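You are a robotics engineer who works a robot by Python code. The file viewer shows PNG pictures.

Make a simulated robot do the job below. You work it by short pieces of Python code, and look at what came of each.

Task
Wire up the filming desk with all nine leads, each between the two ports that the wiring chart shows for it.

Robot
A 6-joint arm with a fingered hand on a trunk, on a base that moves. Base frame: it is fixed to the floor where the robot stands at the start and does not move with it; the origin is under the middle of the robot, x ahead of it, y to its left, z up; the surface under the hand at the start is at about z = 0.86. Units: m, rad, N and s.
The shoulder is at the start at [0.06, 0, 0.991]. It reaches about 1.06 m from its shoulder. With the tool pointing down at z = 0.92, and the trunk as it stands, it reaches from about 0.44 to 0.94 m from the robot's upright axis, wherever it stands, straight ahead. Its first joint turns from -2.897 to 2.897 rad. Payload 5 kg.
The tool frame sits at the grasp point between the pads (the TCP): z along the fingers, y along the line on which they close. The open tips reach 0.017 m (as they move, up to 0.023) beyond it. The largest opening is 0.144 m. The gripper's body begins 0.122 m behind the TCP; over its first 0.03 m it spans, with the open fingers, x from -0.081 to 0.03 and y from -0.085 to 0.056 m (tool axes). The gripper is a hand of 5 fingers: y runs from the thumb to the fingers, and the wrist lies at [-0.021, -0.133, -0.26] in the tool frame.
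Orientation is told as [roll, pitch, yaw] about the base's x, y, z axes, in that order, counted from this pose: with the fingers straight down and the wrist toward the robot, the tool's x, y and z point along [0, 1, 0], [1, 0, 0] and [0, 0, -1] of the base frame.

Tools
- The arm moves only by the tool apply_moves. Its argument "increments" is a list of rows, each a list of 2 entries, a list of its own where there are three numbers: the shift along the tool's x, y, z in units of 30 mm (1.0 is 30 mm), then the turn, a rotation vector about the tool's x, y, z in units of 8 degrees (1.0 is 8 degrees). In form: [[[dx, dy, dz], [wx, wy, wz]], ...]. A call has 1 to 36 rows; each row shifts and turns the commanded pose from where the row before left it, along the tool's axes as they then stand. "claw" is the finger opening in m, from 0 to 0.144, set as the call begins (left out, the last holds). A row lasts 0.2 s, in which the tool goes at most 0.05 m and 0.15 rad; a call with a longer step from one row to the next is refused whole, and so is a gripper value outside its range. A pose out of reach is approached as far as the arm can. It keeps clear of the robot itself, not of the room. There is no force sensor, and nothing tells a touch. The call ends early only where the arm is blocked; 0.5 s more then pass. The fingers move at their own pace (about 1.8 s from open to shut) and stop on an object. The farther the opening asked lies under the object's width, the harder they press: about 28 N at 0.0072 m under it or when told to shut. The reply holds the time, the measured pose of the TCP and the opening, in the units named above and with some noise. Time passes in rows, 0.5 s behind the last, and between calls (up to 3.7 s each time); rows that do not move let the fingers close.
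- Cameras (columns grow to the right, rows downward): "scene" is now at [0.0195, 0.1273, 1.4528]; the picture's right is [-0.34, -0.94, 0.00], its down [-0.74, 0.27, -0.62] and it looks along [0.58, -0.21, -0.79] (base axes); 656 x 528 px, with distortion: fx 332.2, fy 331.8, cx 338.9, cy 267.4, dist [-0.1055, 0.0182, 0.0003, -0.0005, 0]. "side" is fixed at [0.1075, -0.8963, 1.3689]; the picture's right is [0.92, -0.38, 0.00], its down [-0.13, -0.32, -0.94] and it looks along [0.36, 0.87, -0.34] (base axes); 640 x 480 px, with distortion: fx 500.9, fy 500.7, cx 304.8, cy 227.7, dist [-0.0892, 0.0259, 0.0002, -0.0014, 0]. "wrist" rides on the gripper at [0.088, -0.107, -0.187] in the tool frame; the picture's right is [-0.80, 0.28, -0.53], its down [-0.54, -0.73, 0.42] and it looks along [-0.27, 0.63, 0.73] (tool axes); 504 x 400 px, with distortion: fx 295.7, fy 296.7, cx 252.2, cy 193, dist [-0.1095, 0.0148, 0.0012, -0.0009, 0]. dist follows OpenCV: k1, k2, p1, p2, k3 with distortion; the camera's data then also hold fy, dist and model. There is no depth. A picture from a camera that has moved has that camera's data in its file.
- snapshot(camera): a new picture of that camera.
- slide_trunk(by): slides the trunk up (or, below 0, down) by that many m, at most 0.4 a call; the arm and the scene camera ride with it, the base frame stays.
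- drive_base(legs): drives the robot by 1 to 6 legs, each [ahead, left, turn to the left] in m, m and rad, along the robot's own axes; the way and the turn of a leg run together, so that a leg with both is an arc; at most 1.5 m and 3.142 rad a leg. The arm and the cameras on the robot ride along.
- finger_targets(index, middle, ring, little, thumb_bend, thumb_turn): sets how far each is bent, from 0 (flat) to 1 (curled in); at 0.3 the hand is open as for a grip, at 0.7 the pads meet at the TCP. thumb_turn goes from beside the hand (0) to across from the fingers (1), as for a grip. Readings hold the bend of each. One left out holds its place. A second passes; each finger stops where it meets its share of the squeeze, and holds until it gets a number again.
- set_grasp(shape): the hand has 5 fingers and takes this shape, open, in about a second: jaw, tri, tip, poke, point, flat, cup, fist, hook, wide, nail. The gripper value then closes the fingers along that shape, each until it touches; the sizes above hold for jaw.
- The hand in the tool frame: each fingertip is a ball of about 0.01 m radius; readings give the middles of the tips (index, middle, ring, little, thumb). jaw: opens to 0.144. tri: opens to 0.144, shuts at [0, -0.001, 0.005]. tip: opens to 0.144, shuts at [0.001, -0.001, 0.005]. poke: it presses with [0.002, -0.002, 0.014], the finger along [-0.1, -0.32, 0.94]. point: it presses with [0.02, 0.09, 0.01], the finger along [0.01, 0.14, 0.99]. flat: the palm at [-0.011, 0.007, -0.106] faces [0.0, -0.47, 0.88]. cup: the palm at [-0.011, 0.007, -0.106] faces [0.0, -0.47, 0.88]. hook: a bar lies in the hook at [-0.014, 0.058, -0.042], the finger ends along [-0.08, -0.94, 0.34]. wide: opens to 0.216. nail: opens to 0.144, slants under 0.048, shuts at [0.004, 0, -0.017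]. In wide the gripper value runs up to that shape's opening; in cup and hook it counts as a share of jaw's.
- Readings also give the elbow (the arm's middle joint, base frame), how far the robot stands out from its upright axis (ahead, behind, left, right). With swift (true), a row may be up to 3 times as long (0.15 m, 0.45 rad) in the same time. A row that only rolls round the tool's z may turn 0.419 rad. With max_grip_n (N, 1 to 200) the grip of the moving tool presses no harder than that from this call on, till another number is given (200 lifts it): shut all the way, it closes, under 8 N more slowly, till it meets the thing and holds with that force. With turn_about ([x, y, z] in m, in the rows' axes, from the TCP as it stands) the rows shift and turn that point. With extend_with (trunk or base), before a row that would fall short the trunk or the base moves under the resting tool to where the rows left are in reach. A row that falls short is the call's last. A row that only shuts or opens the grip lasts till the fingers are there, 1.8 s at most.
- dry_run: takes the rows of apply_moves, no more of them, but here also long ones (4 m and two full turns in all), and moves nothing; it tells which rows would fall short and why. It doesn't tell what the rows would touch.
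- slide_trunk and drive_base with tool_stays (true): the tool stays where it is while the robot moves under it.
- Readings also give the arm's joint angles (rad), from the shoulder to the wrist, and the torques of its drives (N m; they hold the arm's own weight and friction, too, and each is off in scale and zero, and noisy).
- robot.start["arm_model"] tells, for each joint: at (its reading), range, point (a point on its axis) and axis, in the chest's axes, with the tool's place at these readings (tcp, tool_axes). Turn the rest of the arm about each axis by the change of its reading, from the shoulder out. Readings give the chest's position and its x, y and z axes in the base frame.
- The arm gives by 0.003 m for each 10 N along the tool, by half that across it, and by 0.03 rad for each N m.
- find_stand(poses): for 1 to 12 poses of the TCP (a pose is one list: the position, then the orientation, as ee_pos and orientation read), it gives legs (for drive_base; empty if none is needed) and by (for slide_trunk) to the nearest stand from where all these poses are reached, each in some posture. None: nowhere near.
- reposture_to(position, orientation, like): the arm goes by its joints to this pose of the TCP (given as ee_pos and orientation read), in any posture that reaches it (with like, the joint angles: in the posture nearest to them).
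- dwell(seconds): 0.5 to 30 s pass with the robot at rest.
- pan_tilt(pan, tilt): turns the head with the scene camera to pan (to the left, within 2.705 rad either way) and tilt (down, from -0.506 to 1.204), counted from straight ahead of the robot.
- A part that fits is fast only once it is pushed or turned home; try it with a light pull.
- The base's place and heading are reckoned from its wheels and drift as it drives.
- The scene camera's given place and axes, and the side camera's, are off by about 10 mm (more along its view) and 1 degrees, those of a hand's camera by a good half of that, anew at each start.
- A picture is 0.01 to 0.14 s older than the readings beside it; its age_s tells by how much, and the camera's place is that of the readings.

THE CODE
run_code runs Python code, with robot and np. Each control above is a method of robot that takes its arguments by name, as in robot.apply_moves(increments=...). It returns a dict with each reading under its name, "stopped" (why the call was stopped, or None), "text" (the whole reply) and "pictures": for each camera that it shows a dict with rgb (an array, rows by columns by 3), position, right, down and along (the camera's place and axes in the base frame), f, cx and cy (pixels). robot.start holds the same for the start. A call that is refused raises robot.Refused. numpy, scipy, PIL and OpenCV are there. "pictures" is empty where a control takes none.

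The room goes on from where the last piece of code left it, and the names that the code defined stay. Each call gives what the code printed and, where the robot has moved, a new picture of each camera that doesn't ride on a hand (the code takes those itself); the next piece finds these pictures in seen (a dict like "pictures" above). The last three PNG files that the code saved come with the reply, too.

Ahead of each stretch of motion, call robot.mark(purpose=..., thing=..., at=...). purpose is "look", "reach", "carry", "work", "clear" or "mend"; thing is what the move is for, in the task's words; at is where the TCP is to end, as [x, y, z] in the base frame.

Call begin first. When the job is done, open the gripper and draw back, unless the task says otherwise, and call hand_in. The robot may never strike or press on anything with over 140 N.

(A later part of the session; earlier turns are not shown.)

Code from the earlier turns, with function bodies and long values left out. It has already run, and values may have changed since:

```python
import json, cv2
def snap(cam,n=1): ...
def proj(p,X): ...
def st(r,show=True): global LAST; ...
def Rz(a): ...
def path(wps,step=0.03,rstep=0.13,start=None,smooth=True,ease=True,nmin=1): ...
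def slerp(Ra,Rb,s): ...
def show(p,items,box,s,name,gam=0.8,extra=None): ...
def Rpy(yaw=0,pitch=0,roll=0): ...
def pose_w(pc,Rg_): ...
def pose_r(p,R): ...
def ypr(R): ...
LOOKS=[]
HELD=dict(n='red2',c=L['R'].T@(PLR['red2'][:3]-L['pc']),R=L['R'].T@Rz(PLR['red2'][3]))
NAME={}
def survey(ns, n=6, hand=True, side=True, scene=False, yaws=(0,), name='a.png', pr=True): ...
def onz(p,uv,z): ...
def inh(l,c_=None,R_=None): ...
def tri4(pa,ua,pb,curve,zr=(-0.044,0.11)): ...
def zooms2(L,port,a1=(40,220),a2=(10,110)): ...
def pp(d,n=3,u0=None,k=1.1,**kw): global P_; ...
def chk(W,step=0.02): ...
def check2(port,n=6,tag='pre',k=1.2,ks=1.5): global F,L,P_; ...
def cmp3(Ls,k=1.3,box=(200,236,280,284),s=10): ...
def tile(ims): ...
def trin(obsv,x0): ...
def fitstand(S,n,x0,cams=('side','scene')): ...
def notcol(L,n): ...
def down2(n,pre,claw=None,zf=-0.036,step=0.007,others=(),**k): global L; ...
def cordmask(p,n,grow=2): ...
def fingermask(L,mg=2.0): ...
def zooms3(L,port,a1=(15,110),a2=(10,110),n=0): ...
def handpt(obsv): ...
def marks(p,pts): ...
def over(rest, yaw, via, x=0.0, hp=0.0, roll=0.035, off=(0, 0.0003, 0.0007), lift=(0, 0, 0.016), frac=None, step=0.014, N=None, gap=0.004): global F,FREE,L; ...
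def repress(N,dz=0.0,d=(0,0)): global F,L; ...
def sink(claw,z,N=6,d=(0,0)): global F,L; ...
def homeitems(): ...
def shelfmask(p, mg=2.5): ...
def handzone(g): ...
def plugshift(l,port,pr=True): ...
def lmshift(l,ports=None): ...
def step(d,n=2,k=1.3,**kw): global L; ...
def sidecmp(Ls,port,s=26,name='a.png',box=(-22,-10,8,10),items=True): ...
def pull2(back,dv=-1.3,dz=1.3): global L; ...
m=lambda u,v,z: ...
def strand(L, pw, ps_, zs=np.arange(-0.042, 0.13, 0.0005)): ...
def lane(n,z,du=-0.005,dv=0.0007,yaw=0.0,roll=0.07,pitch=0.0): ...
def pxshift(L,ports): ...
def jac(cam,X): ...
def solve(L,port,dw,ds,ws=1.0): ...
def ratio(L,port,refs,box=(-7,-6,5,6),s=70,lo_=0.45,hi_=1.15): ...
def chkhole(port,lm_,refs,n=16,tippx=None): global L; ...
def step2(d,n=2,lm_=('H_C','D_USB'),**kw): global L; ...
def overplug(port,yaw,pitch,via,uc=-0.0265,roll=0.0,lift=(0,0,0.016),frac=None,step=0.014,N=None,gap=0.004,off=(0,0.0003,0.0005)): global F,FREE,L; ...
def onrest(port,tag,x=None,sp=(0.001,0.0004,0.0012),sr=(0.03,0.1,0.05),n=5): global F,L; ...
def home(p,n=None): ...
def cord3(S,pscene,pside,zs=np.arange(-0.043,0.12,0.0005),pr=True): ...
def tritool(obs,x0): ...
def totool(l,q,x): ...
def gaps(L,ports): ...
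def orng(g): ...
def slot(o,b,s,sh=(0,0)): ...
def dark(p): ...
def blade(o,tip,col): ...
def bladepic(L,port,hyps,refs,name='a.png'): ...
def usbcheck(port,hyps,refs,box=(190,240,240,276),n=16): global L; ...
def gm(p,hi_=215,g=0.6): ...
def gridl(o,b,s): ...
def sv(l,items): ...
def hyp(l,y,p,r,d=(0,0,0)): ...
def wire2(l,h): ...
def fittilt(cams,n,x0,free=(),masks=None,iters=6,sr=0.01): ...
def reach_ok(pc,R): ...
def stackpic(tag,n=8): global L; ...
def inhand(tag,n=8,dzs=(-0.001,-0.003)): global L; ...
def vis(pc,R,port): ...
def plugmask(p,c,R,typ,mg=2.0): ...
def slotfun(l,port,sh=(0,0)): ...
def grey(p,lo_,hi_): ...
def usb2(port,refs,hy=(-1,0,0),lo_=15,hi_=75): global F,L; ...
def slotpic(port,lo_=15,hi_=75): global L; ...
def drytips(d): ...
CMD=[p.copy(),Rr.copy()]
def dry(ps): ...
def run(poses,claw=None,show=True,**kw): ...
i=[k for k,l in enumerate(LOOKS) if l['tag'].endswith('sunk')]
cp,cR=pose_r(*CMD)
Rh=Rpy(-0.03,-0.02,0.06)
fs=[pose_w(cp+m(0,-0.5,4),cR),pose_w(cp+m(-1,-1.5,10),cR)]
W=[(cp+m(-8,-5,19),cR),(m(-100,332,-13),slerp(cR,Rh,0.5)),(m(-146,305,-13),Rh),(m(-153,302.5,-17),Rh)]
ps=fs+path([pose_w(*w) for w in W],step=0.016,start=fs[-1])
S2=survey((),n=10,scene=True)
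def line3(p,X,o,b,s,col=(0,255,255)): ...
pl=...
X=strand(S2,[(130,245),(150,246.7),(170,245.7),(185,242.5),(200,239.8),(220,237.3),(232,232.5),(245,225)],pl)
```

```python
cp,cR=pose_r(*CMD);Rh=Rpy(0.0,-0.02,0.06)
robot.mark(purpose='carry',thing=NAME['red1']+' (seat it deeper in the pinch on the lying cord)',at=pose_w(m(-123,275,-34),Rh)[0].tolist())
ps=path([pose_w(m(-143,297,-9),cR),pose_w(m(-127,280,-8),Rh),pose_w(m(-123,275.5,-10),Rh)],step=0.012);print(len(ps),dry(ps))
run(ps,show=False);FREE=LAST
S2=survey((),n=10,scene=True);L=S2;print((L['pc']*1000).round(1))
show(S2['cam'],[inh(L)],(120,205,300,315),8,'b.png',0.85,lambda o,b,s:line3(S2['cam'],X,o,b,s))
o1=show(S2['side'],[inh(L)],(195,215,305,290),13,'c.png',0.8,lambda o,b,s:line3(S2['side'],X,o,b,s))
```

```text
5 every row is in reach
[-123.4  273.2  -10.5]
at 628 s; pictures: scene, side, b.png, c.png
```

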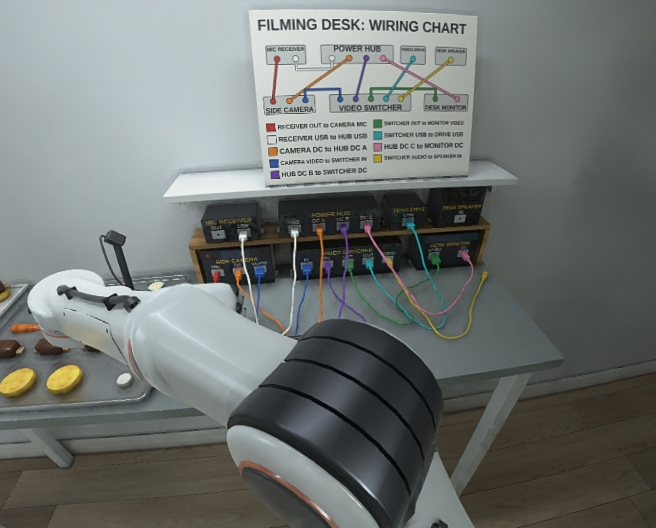

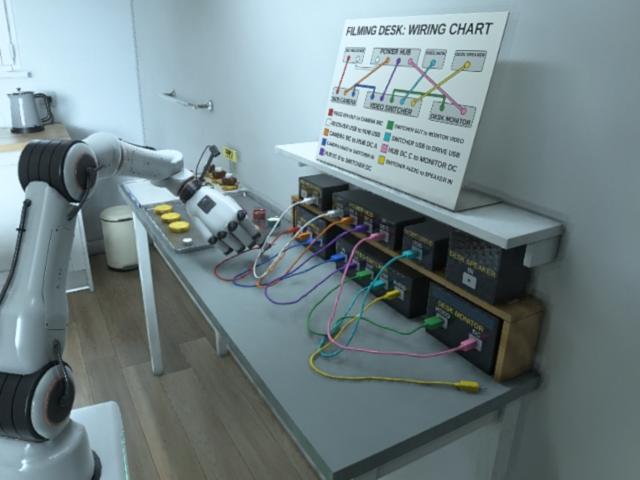

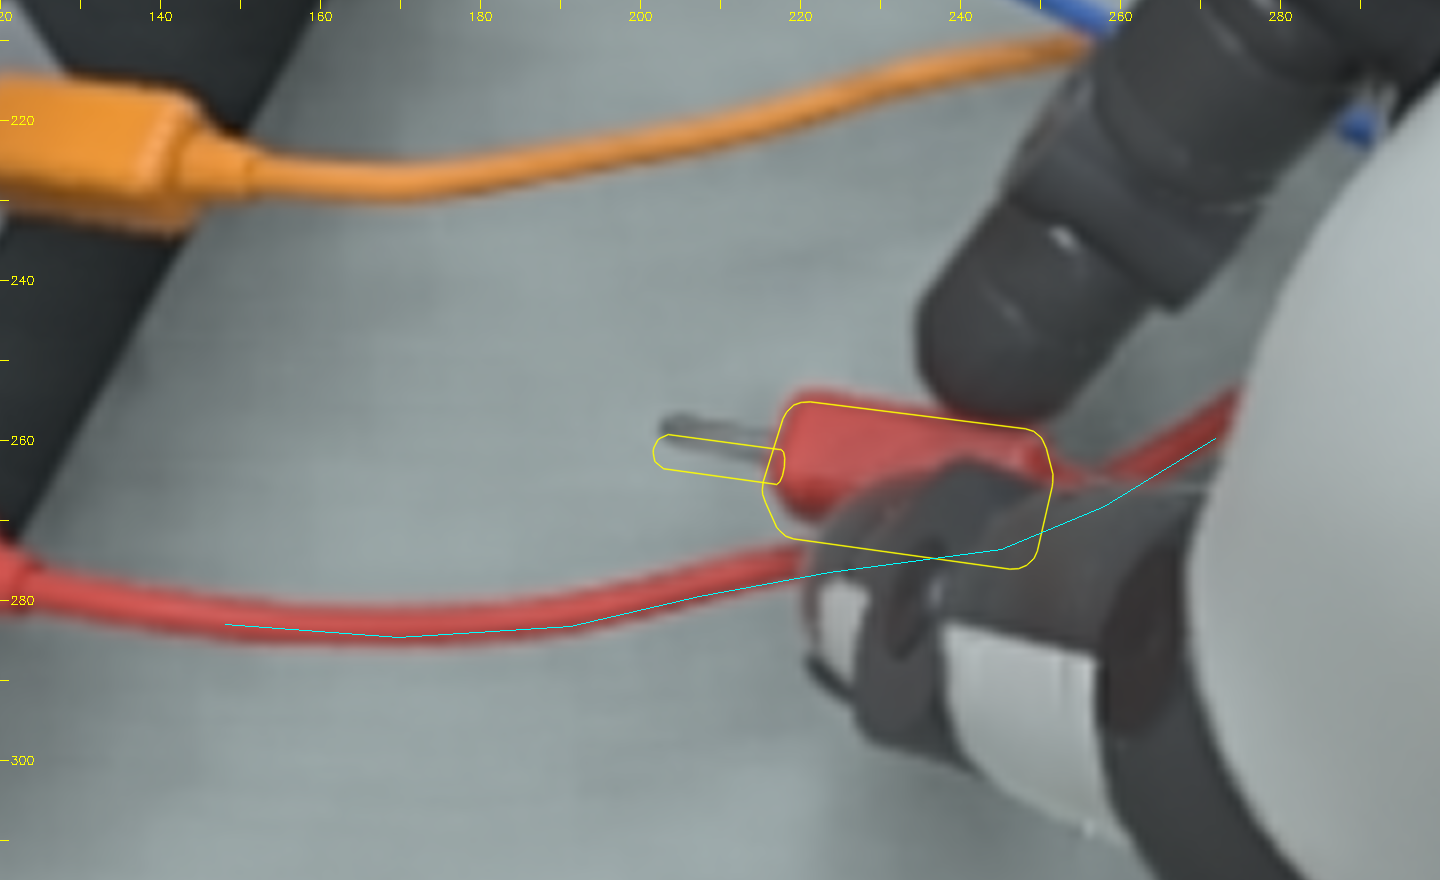

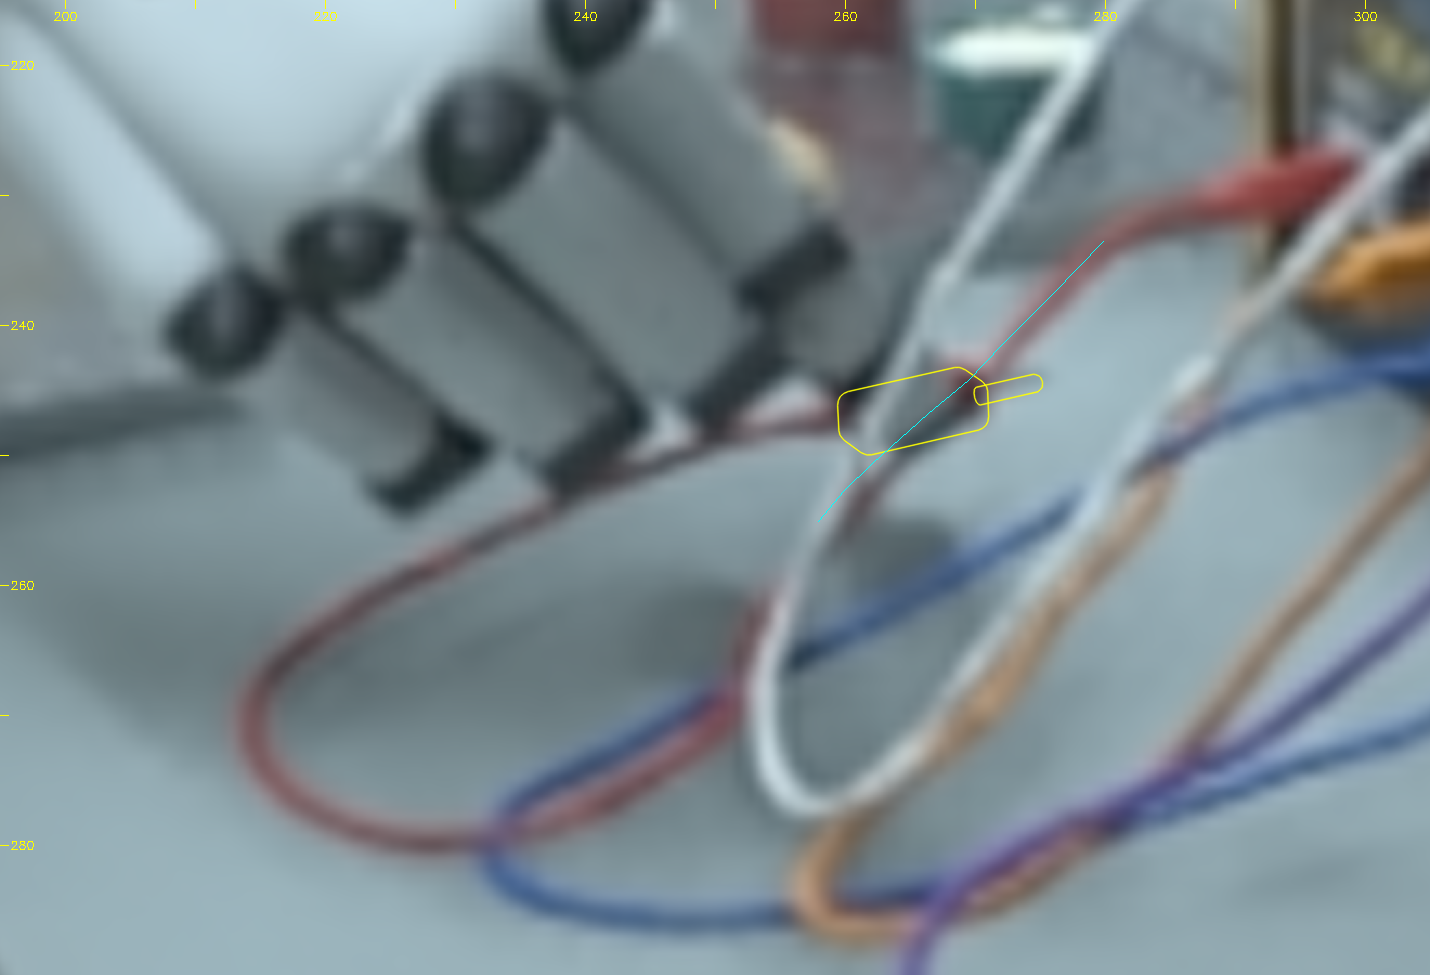

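```python
cp,cR=pose_r(*CMD)
run([pose_w(np.r_[cp[:2]+[0.0003,-0.0003],z/1000],cR) for z in(-14,-19,-24,-27.5,-29.5)],show=False)
IH=inhand('red1 on cord',dzs=(-0.0057,-0.003))
show(L['cam'],[],(150,215,300,315),9,'b.png',0.85,lambda o,b,s:line3(L['cam'],np.c_[X[:,:2]-[0,0.002],np.full(len(X),-0.0417)][3:],o,b,s))
o1=show(L['side'],[],(225,220,305,275),16,'c.png',0.8)
```

```text
look red1 on cord 0 ports; pinch [-122.4  275.   -28.7] ypr [ 0.    -0.021  0.06 ] | vs cmd [ 0.3 -0.2  0.8] [ 0.    -0.001  0.   ] tipdist 28.5
[ 0.7 -0.2 -1. ] 0.0058 [0.0013, 0.0131, 0.0059] [0.0015, -0.0154, 0.005]
red1 c [-114.4  274.3  -34.2] ypr [ 0.03   0.029 -0.083] sd [0.18 0.16 0.2  0.03 0.05 0.04] cost/n 6.0
   in hand [ 7.9 -1.1 -5.6] [ 0.027  0.051 -0.143] tips [[-7.7, -13.6, 4.3], [-5.9, 14.7, 7.6]]
red1 c [-115.7  276.1  -31.4] ypr [ 0.028 -0.034 -0.1  ] sd [0.14 0.15 0.2  0.03 0.05 0.04] cost/n 5.4
   in hand [ 6.6  0.9 -3. ] [ 0.029 -0.011 -0.16 ] tips [[-6.2, -15.3, 1.6], [-4.3, 13.0, 5.3]]
at 629 s; pictures: scene, side, a.png, b.png, c.png
```

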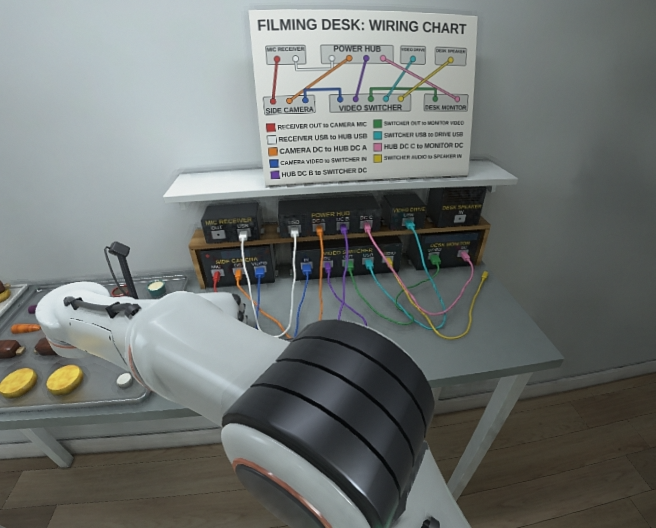

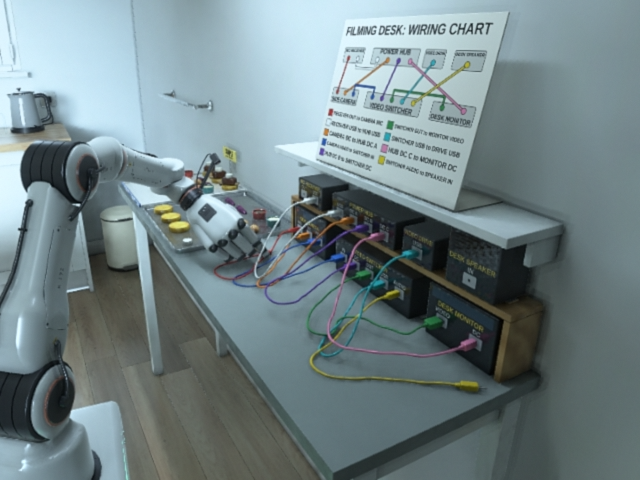

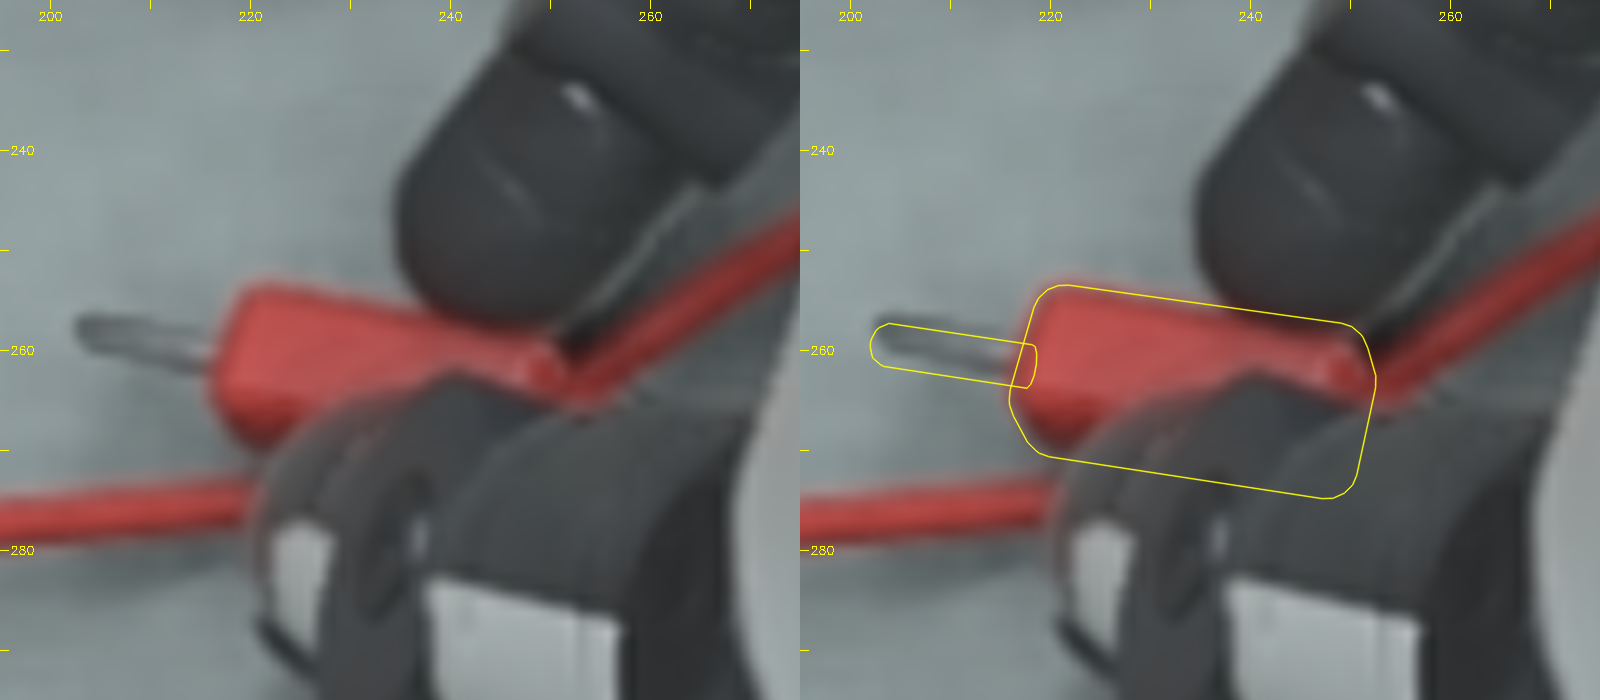

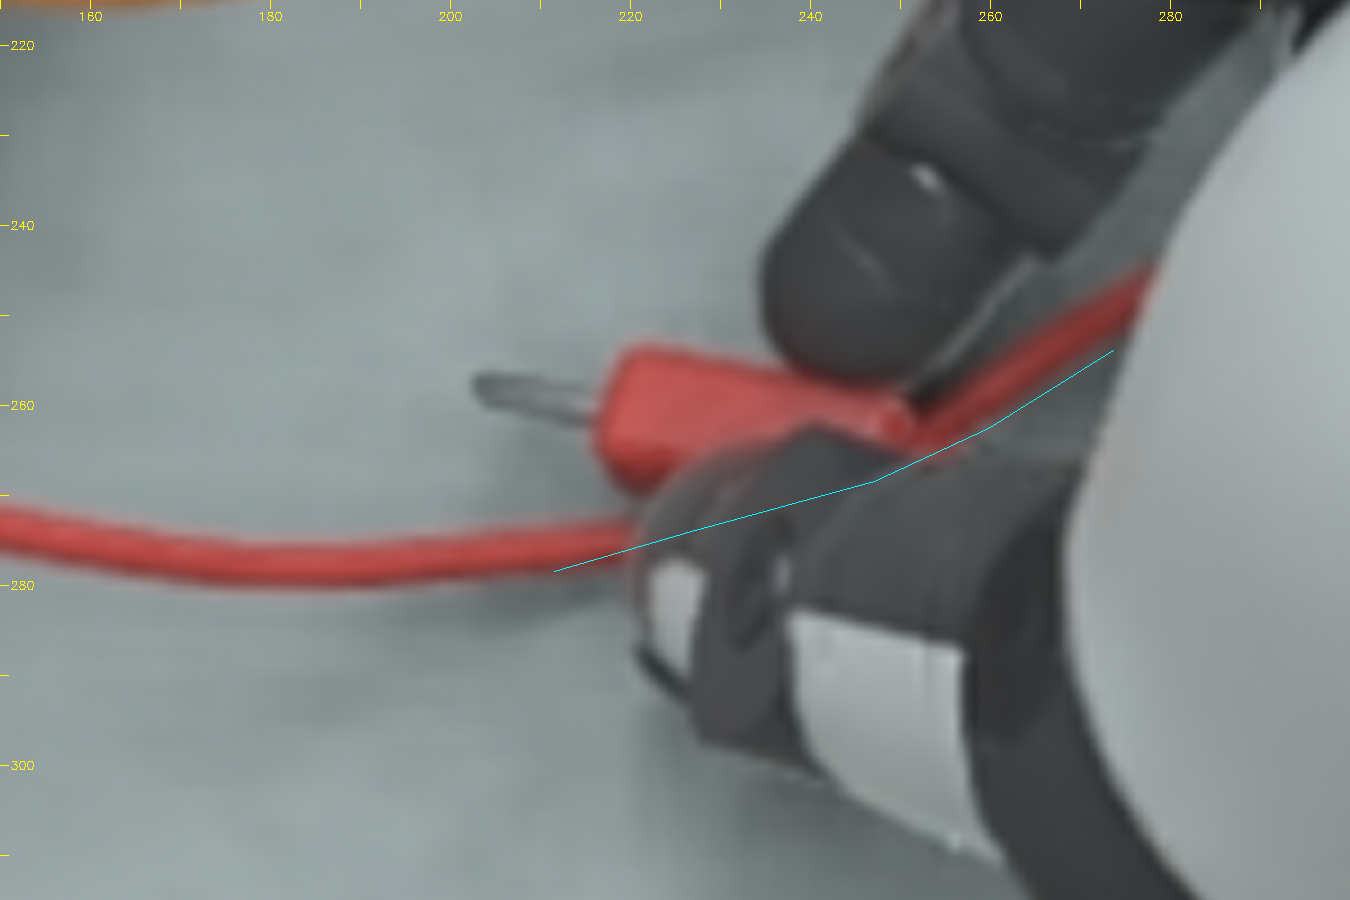

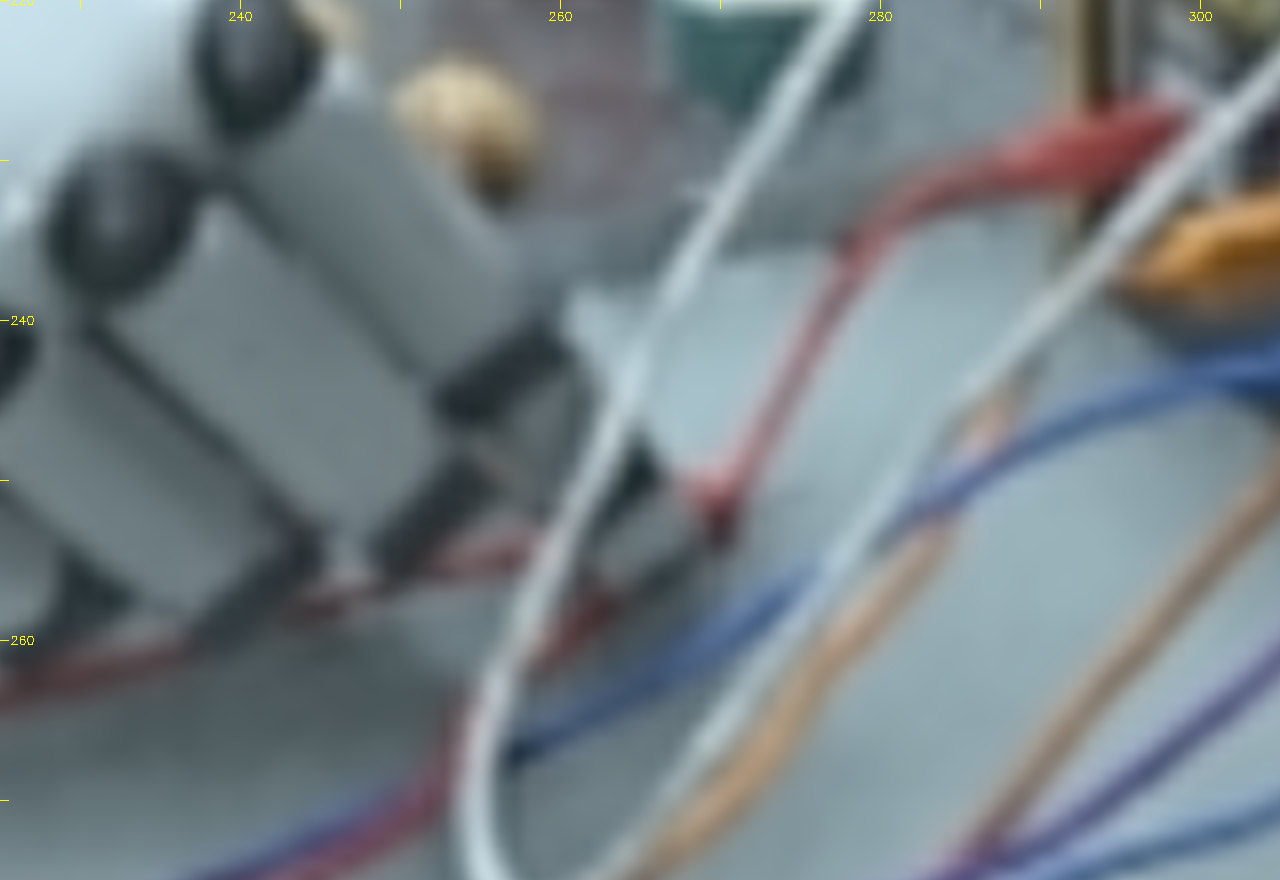

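```python
cp,cR=pose_r(*CMD)
run([pose_w(np.r_[cp[:2],z/1000],cR) for z in(-31.2,-33,-34.7,-36.2)],claw=0.0,max_grip_n=1,show=False)
HELD['R']=Rpy(0.0,0.02,-0.1)
IH=inhand('red1 sunk',dzs=(-0.003,-0.001));print((L['tips']*1000).round(1).tolist())
```

```text
look red1 sunk 0 ports; pinch [-123.5  274.5  -33.7] ypr [-0.002 -0.021  0.061] | vs cmd [-0.8 -0.7  2.5] [-0.002 -0.001  0.001] tipdist 29.7
[ 0.4 -1.5 -4.5] 0.0058 [0.0013, 0.0131, 0.0059] [0.0009, -0.0165, 0.004]
red1 c [-113.4  273.9  -36.4] ypr [-0.033 -0.213  0.075] sd [0.13 0.14 0.2  0.02 0.05 0.05] cost/n 7.4
   in hand [10.  -0.7 -2.8] [-0.019 -0.193  0.013] tips [[-8.0, -13.5, 5.7], [-8.7, 16.1, 4.8]]
red1 c [-114.3  275.1  -34.4] ypr [-0.042 -0.218  0.076] sd [0.13 0.14 0.2  0.02 0.05 0.05] cost/n 6.6
   in hand [ 9.2  0.6 -0.9] [-0.027 -0.199  0.013] tips [[-7.4, -14.9, 3.6], [-8.4, 14.7, 2.8]]
[[-122.7, 260.3, -33.5], [-122.7, 290.0, -32.3]]
at 631 s; pictures: scene, side, a.png
```

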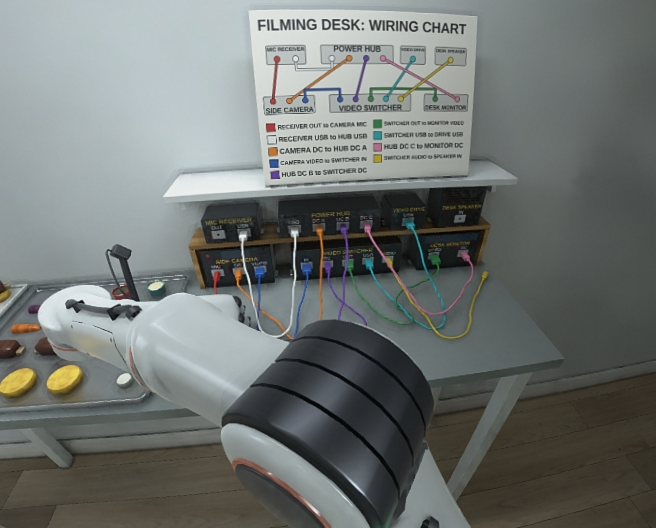

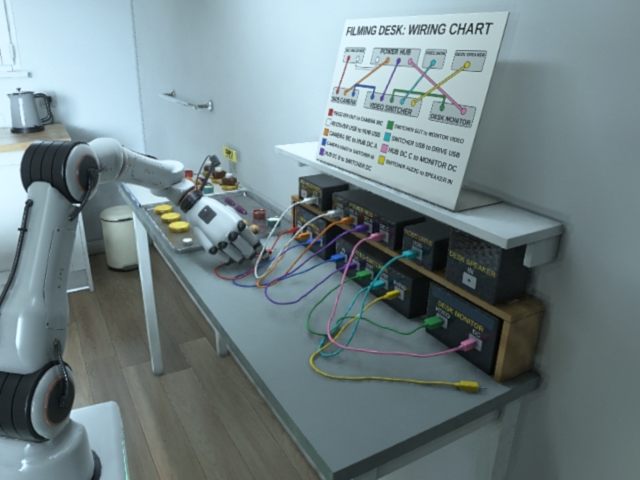

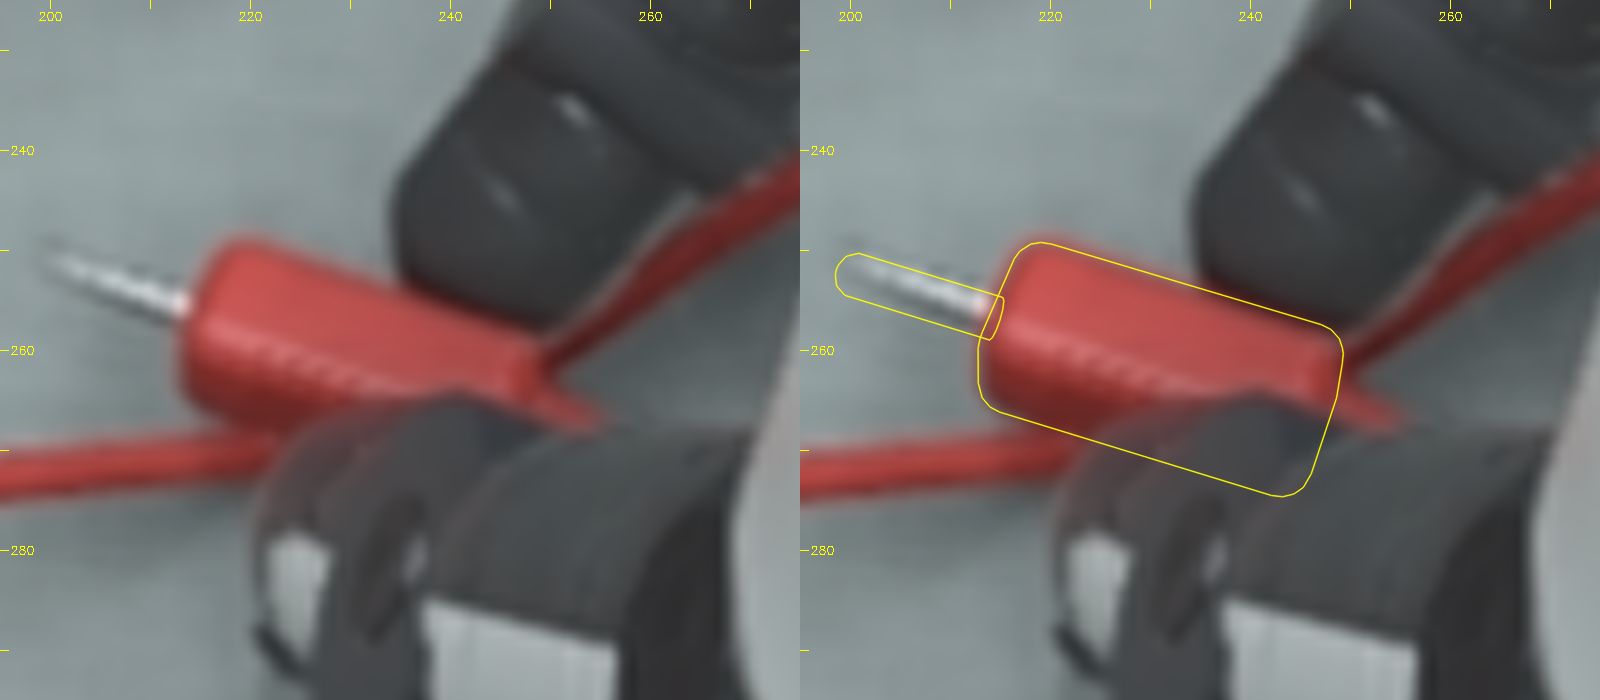

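```python
q=np.array([onz(L['cam'],p_,z) for p_,z in[((200,272.2),-0.037),((210,271.2),-0.039),((219,270.3),-0.0405),((252,260),-0.0417),((260,253.5),-0.0417),((270,246),-0.041)]])
print(((q-L['pc'])*1000).round(1))
c,R=IH[1];print(((q-c)@Rz(ypr(R)[0])*1000).round(1))
l=LOOKS[-2];print(l['tag']);q=np.array([onz(l['cam'],p_,z) for p_,z in[((200,277),-0.035),((210,276),-0.037),((219,275.3),-0.039),((258,261),-0.041),((266,255.5),-0.041),((274,249.3),-0.041)]])
print(((q-l['pc'])*1000).round(1))
show(L['cam'],[],(180,230,290,300),13,'b.png',0.7)
o1=show(L['side'],[IH[1]+('aud',)],(245,235,290,270),28,'c.png',0.8)
```

```text
[[ 32.5  12.6  -3.3]
 [ 25.5   9.3  -5.3]
 [ 19.    6.5  -6.8]
 [ -5.1  -7.8  -8. ]
 [-10.2 -14.8  -8. ]
 [-17.1 -22.8  -7.3]]
[[ 22.7  12.9  -2.6]
 [ 15.9   9.4  -4.6]
 [  9.5   6.3  -6.1]
 [-13.9  -9.   -7.3]
 [-18.8 -16.2  -7.3]
 [-25.4 -24.5  -6.6]]
red1 on cord
[[ 32.3  15.3  -6.3]
 [ 25.3  12.1  -8.3]
 [ 18.9   9.2 -10.3]
 [ -9.1 -10.  -12.3]
 [-14.6 -16.3 -12.3]
 [-20.  -23.3 -12.3]]
at 631 s; pictures: b.png, c.png
```

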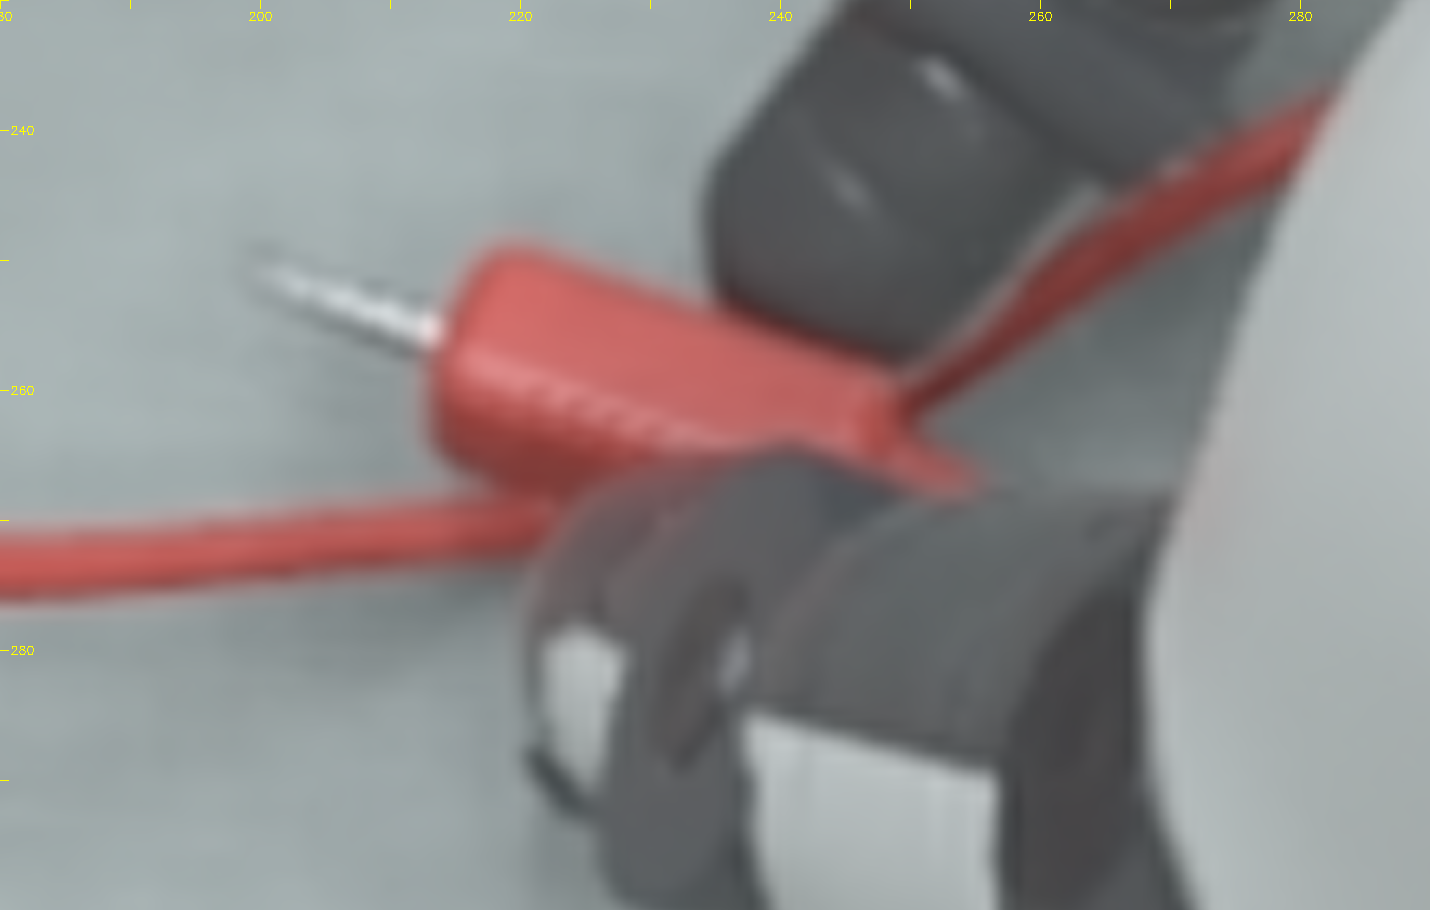

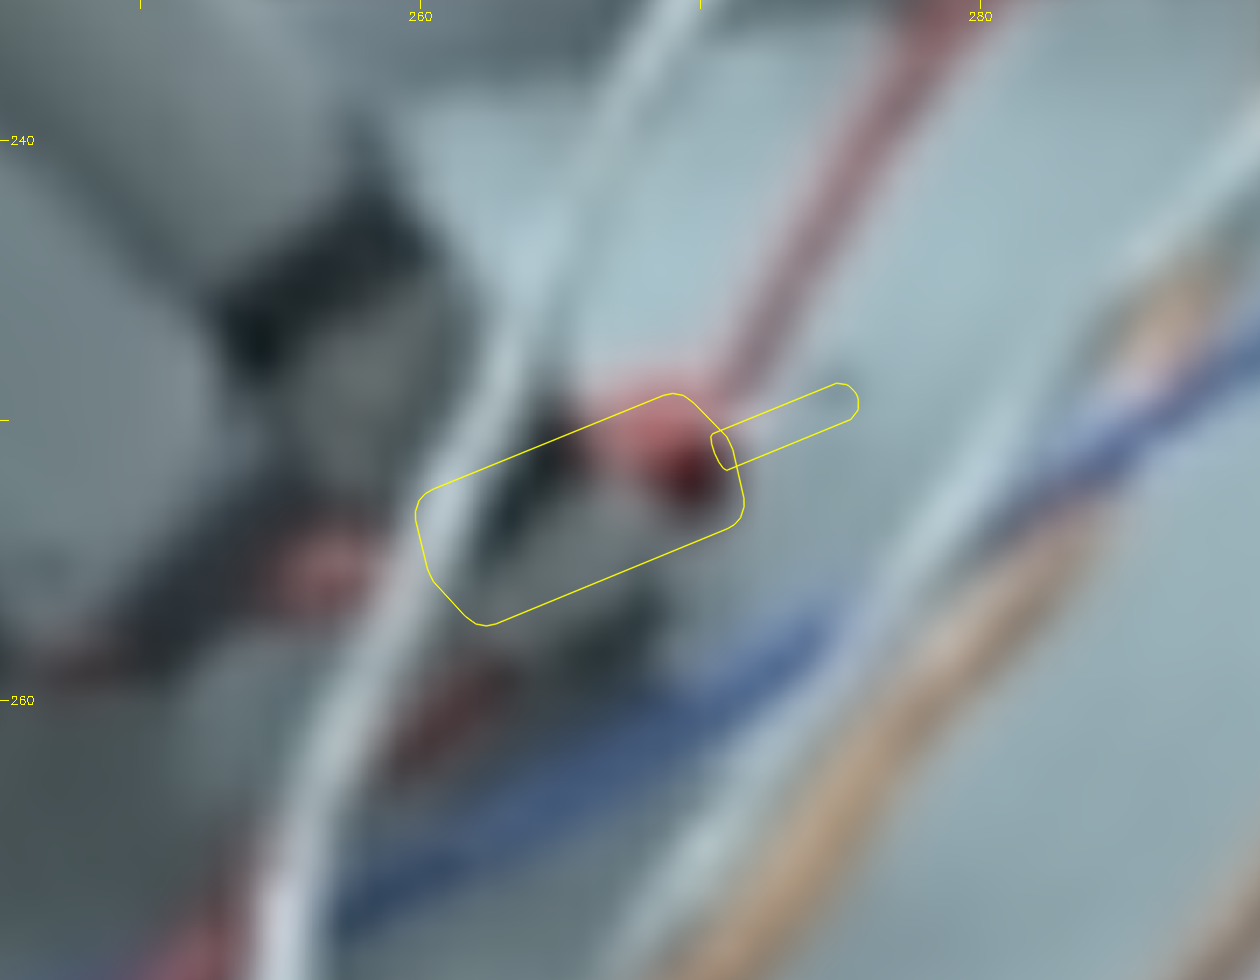

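```python
cp,cR=pose_r(*CMD)
run([pose_w(np.r_[cp[:2]+np.array(d)/1000,z/1000],cR) for d,z in(((0.3,0),-31),((3,-0.2),-26.8),((7,-0.5),-26.5),((8.7,-0.6),-28.5),((8.7,-0.6),-31),((8.7,-0.6),-33))],show=False)
HELD['R']=Rpy(-0.02,-0.08,0.0)
IH=inhand('red1 sunk',dzs=(-0.003,-0.001));print((L['tips']*1000).round(1).tolist())
show(L['cam'],[],(180,230,290,300),13,'b.png',0.7)
```

```text
look red1 sunk 0 ports; pinch [-113.   274.9  -33. ] ypr [-0.001 -0.021  0.061] | vs cmd [1.  0.3 0. ] [-0.001 -0.001  0.001] tipdist 30.0
[-0.6  0.1  0.1] 0.0048 [0.0012, 0.0129, 0.0073] [0.0014, -0.0171, 0.0056]
red1 c [-103.4  274.8  -35.7] ypr [-0.052 -0.151 -0.04 ] sd [0.13 0.14 0.2  0.03 0.05 0.04] cost/n 1.6
   in hand [ 9.5 -0.3 -2.9] [-0.042 -0.133 -0.103] tips [[-6.8, -14.4, 2.3], [-7.5, 15.5, 5.1]]
red1 c [-104.3  275.9  -33.7] ypr [-0.06  -0.139 -0.038] sd [0.13 0.14 0.2  0.03 0.05 0.04] cost/n 1.6
   in hand [ 8.7  1.  -1. ] [-0.052 -0.122 -0.101] tips [[-6.1, -15.5, 0.1], [-7.1, 14.4, 2.9]]
[[-111.3, 260.9, -33.9], [-110.7, 290.9, -32.5]]
at 633 s; pictures: scene, side, a.png, b.png
```

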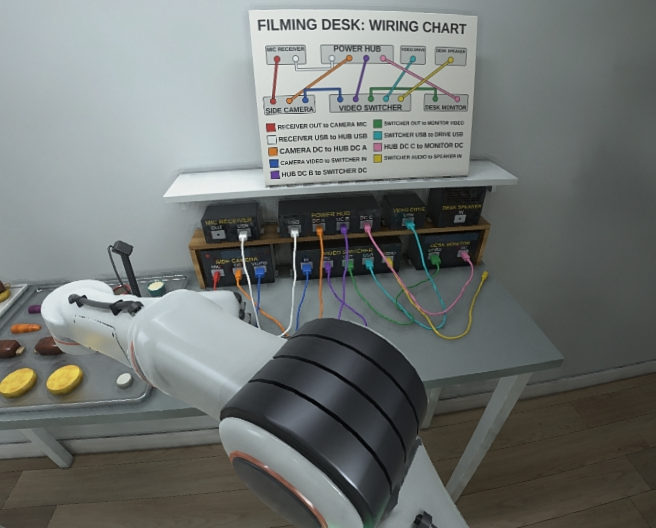

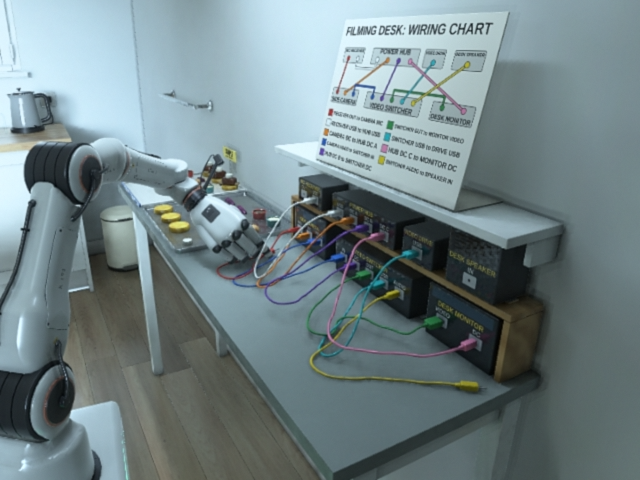

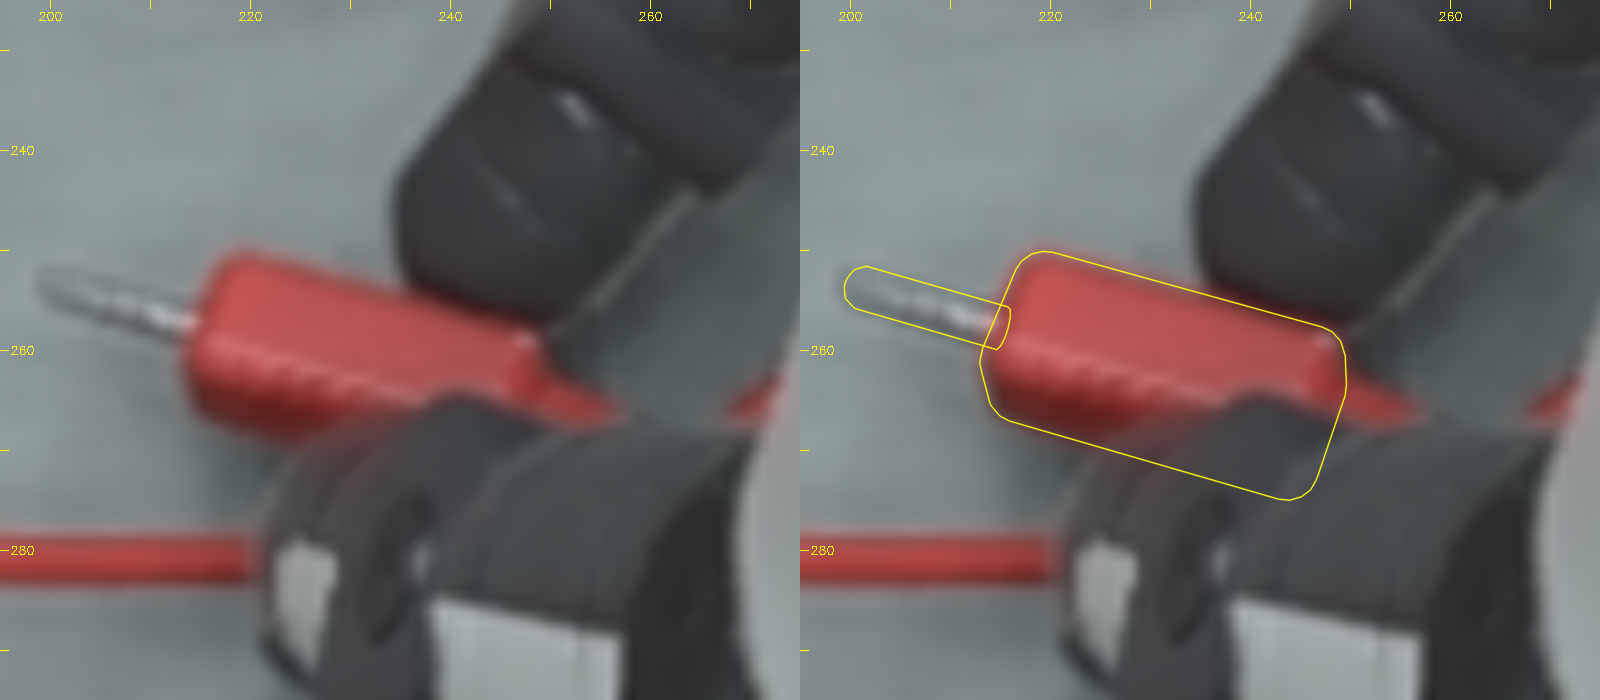

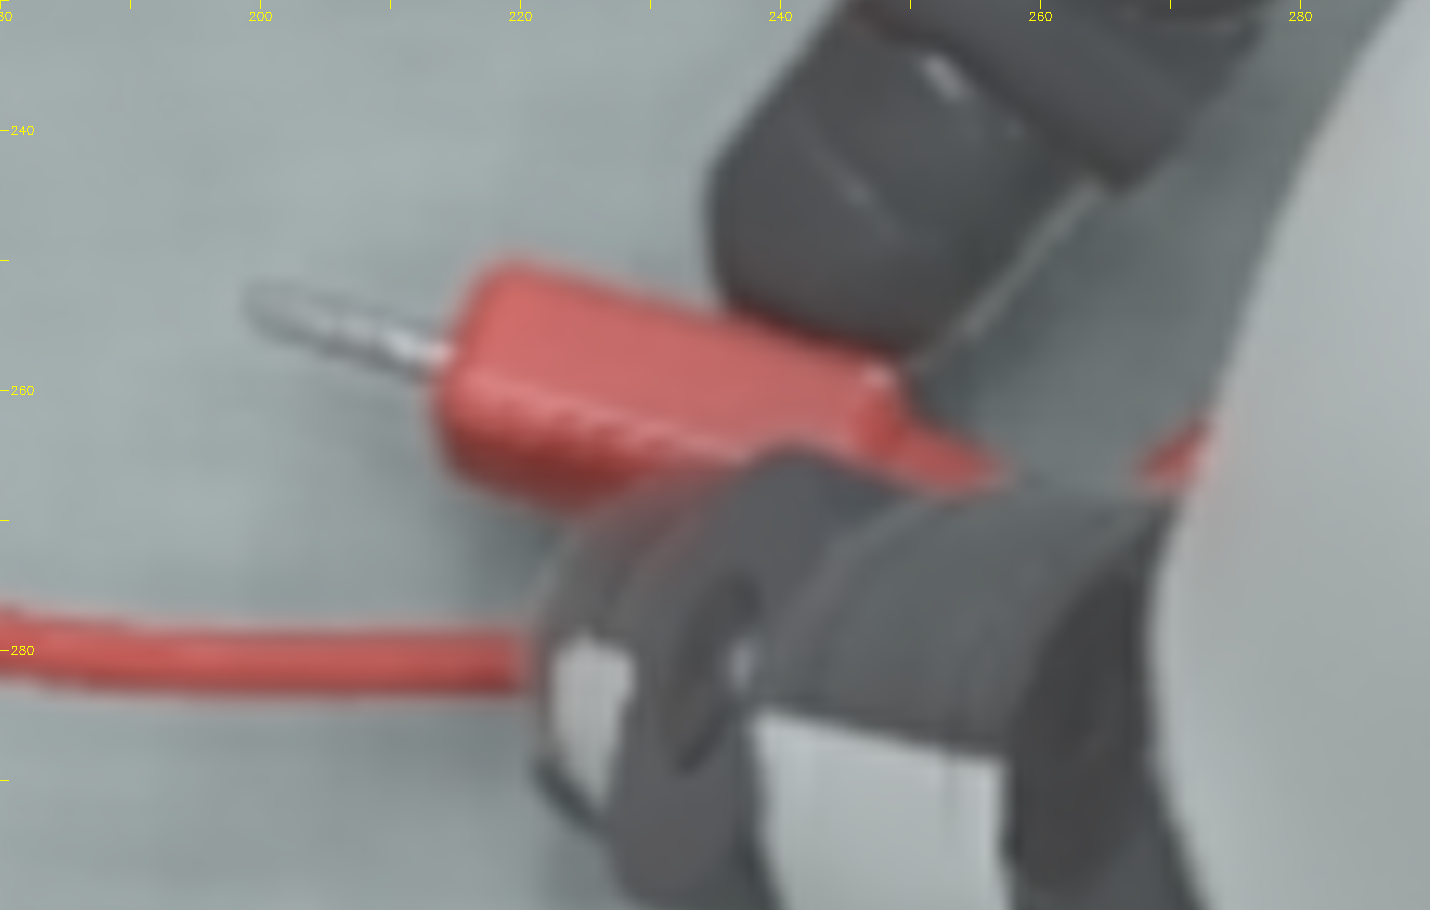

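```python
for zz in(0,0.003):
    q=np.array([onz(L['cam'],p_,z+zz) for p_,z in[((190,280.5),-0.035),((205,281.3),-0.038),((219,281),-0.0405),((269.5,266),-0.0417),((272,264),-0.0417)]])
    print(((q-L['pc'])*1000).round(1).tolist())
L['side']['rgb']=snap('side',16)['rgb']
o1=show(L['side'],[IH[0]+('aud',)],(245,228,295,270),26,'c.png',0.8)
strand(L,[(150,274.5),(170,278),(190,280.5),(205,281.3),(219,281)],[(286,231),(281,233),(277,238),(273.5,245),(271,251)]);
show(L['cam'],[],(130,230,300,310),9,'b.png',0.7)
```

```text
[[37.3, 21.6, -2.0], [26.4, 18.7, -5.0], [16.3, 15.3, -7.5], [-20.2, -5.1, -8.7], [-21.8, -7.2, -8.7]]
[[35.9, 22.8, 1.0], [25.1, 20.0, -2.0], [15.1, 16.6, -4.5], [-20.8, -3.4, -5.7], [-22.4, -5.5, -5.7]]
(150, 274.5) [-59. 310.  -7.] 0.1
(170, 278) [-69. 306. -16.] 0.1
(190, 280.5) [-80. 300. -26.] 0.0
(205, 281.3) [-88. 295. -35.] 0.1
(219, 281) [-97. 290. -40.] 1.8
at 633 s; pictures: c.png, b.png
```

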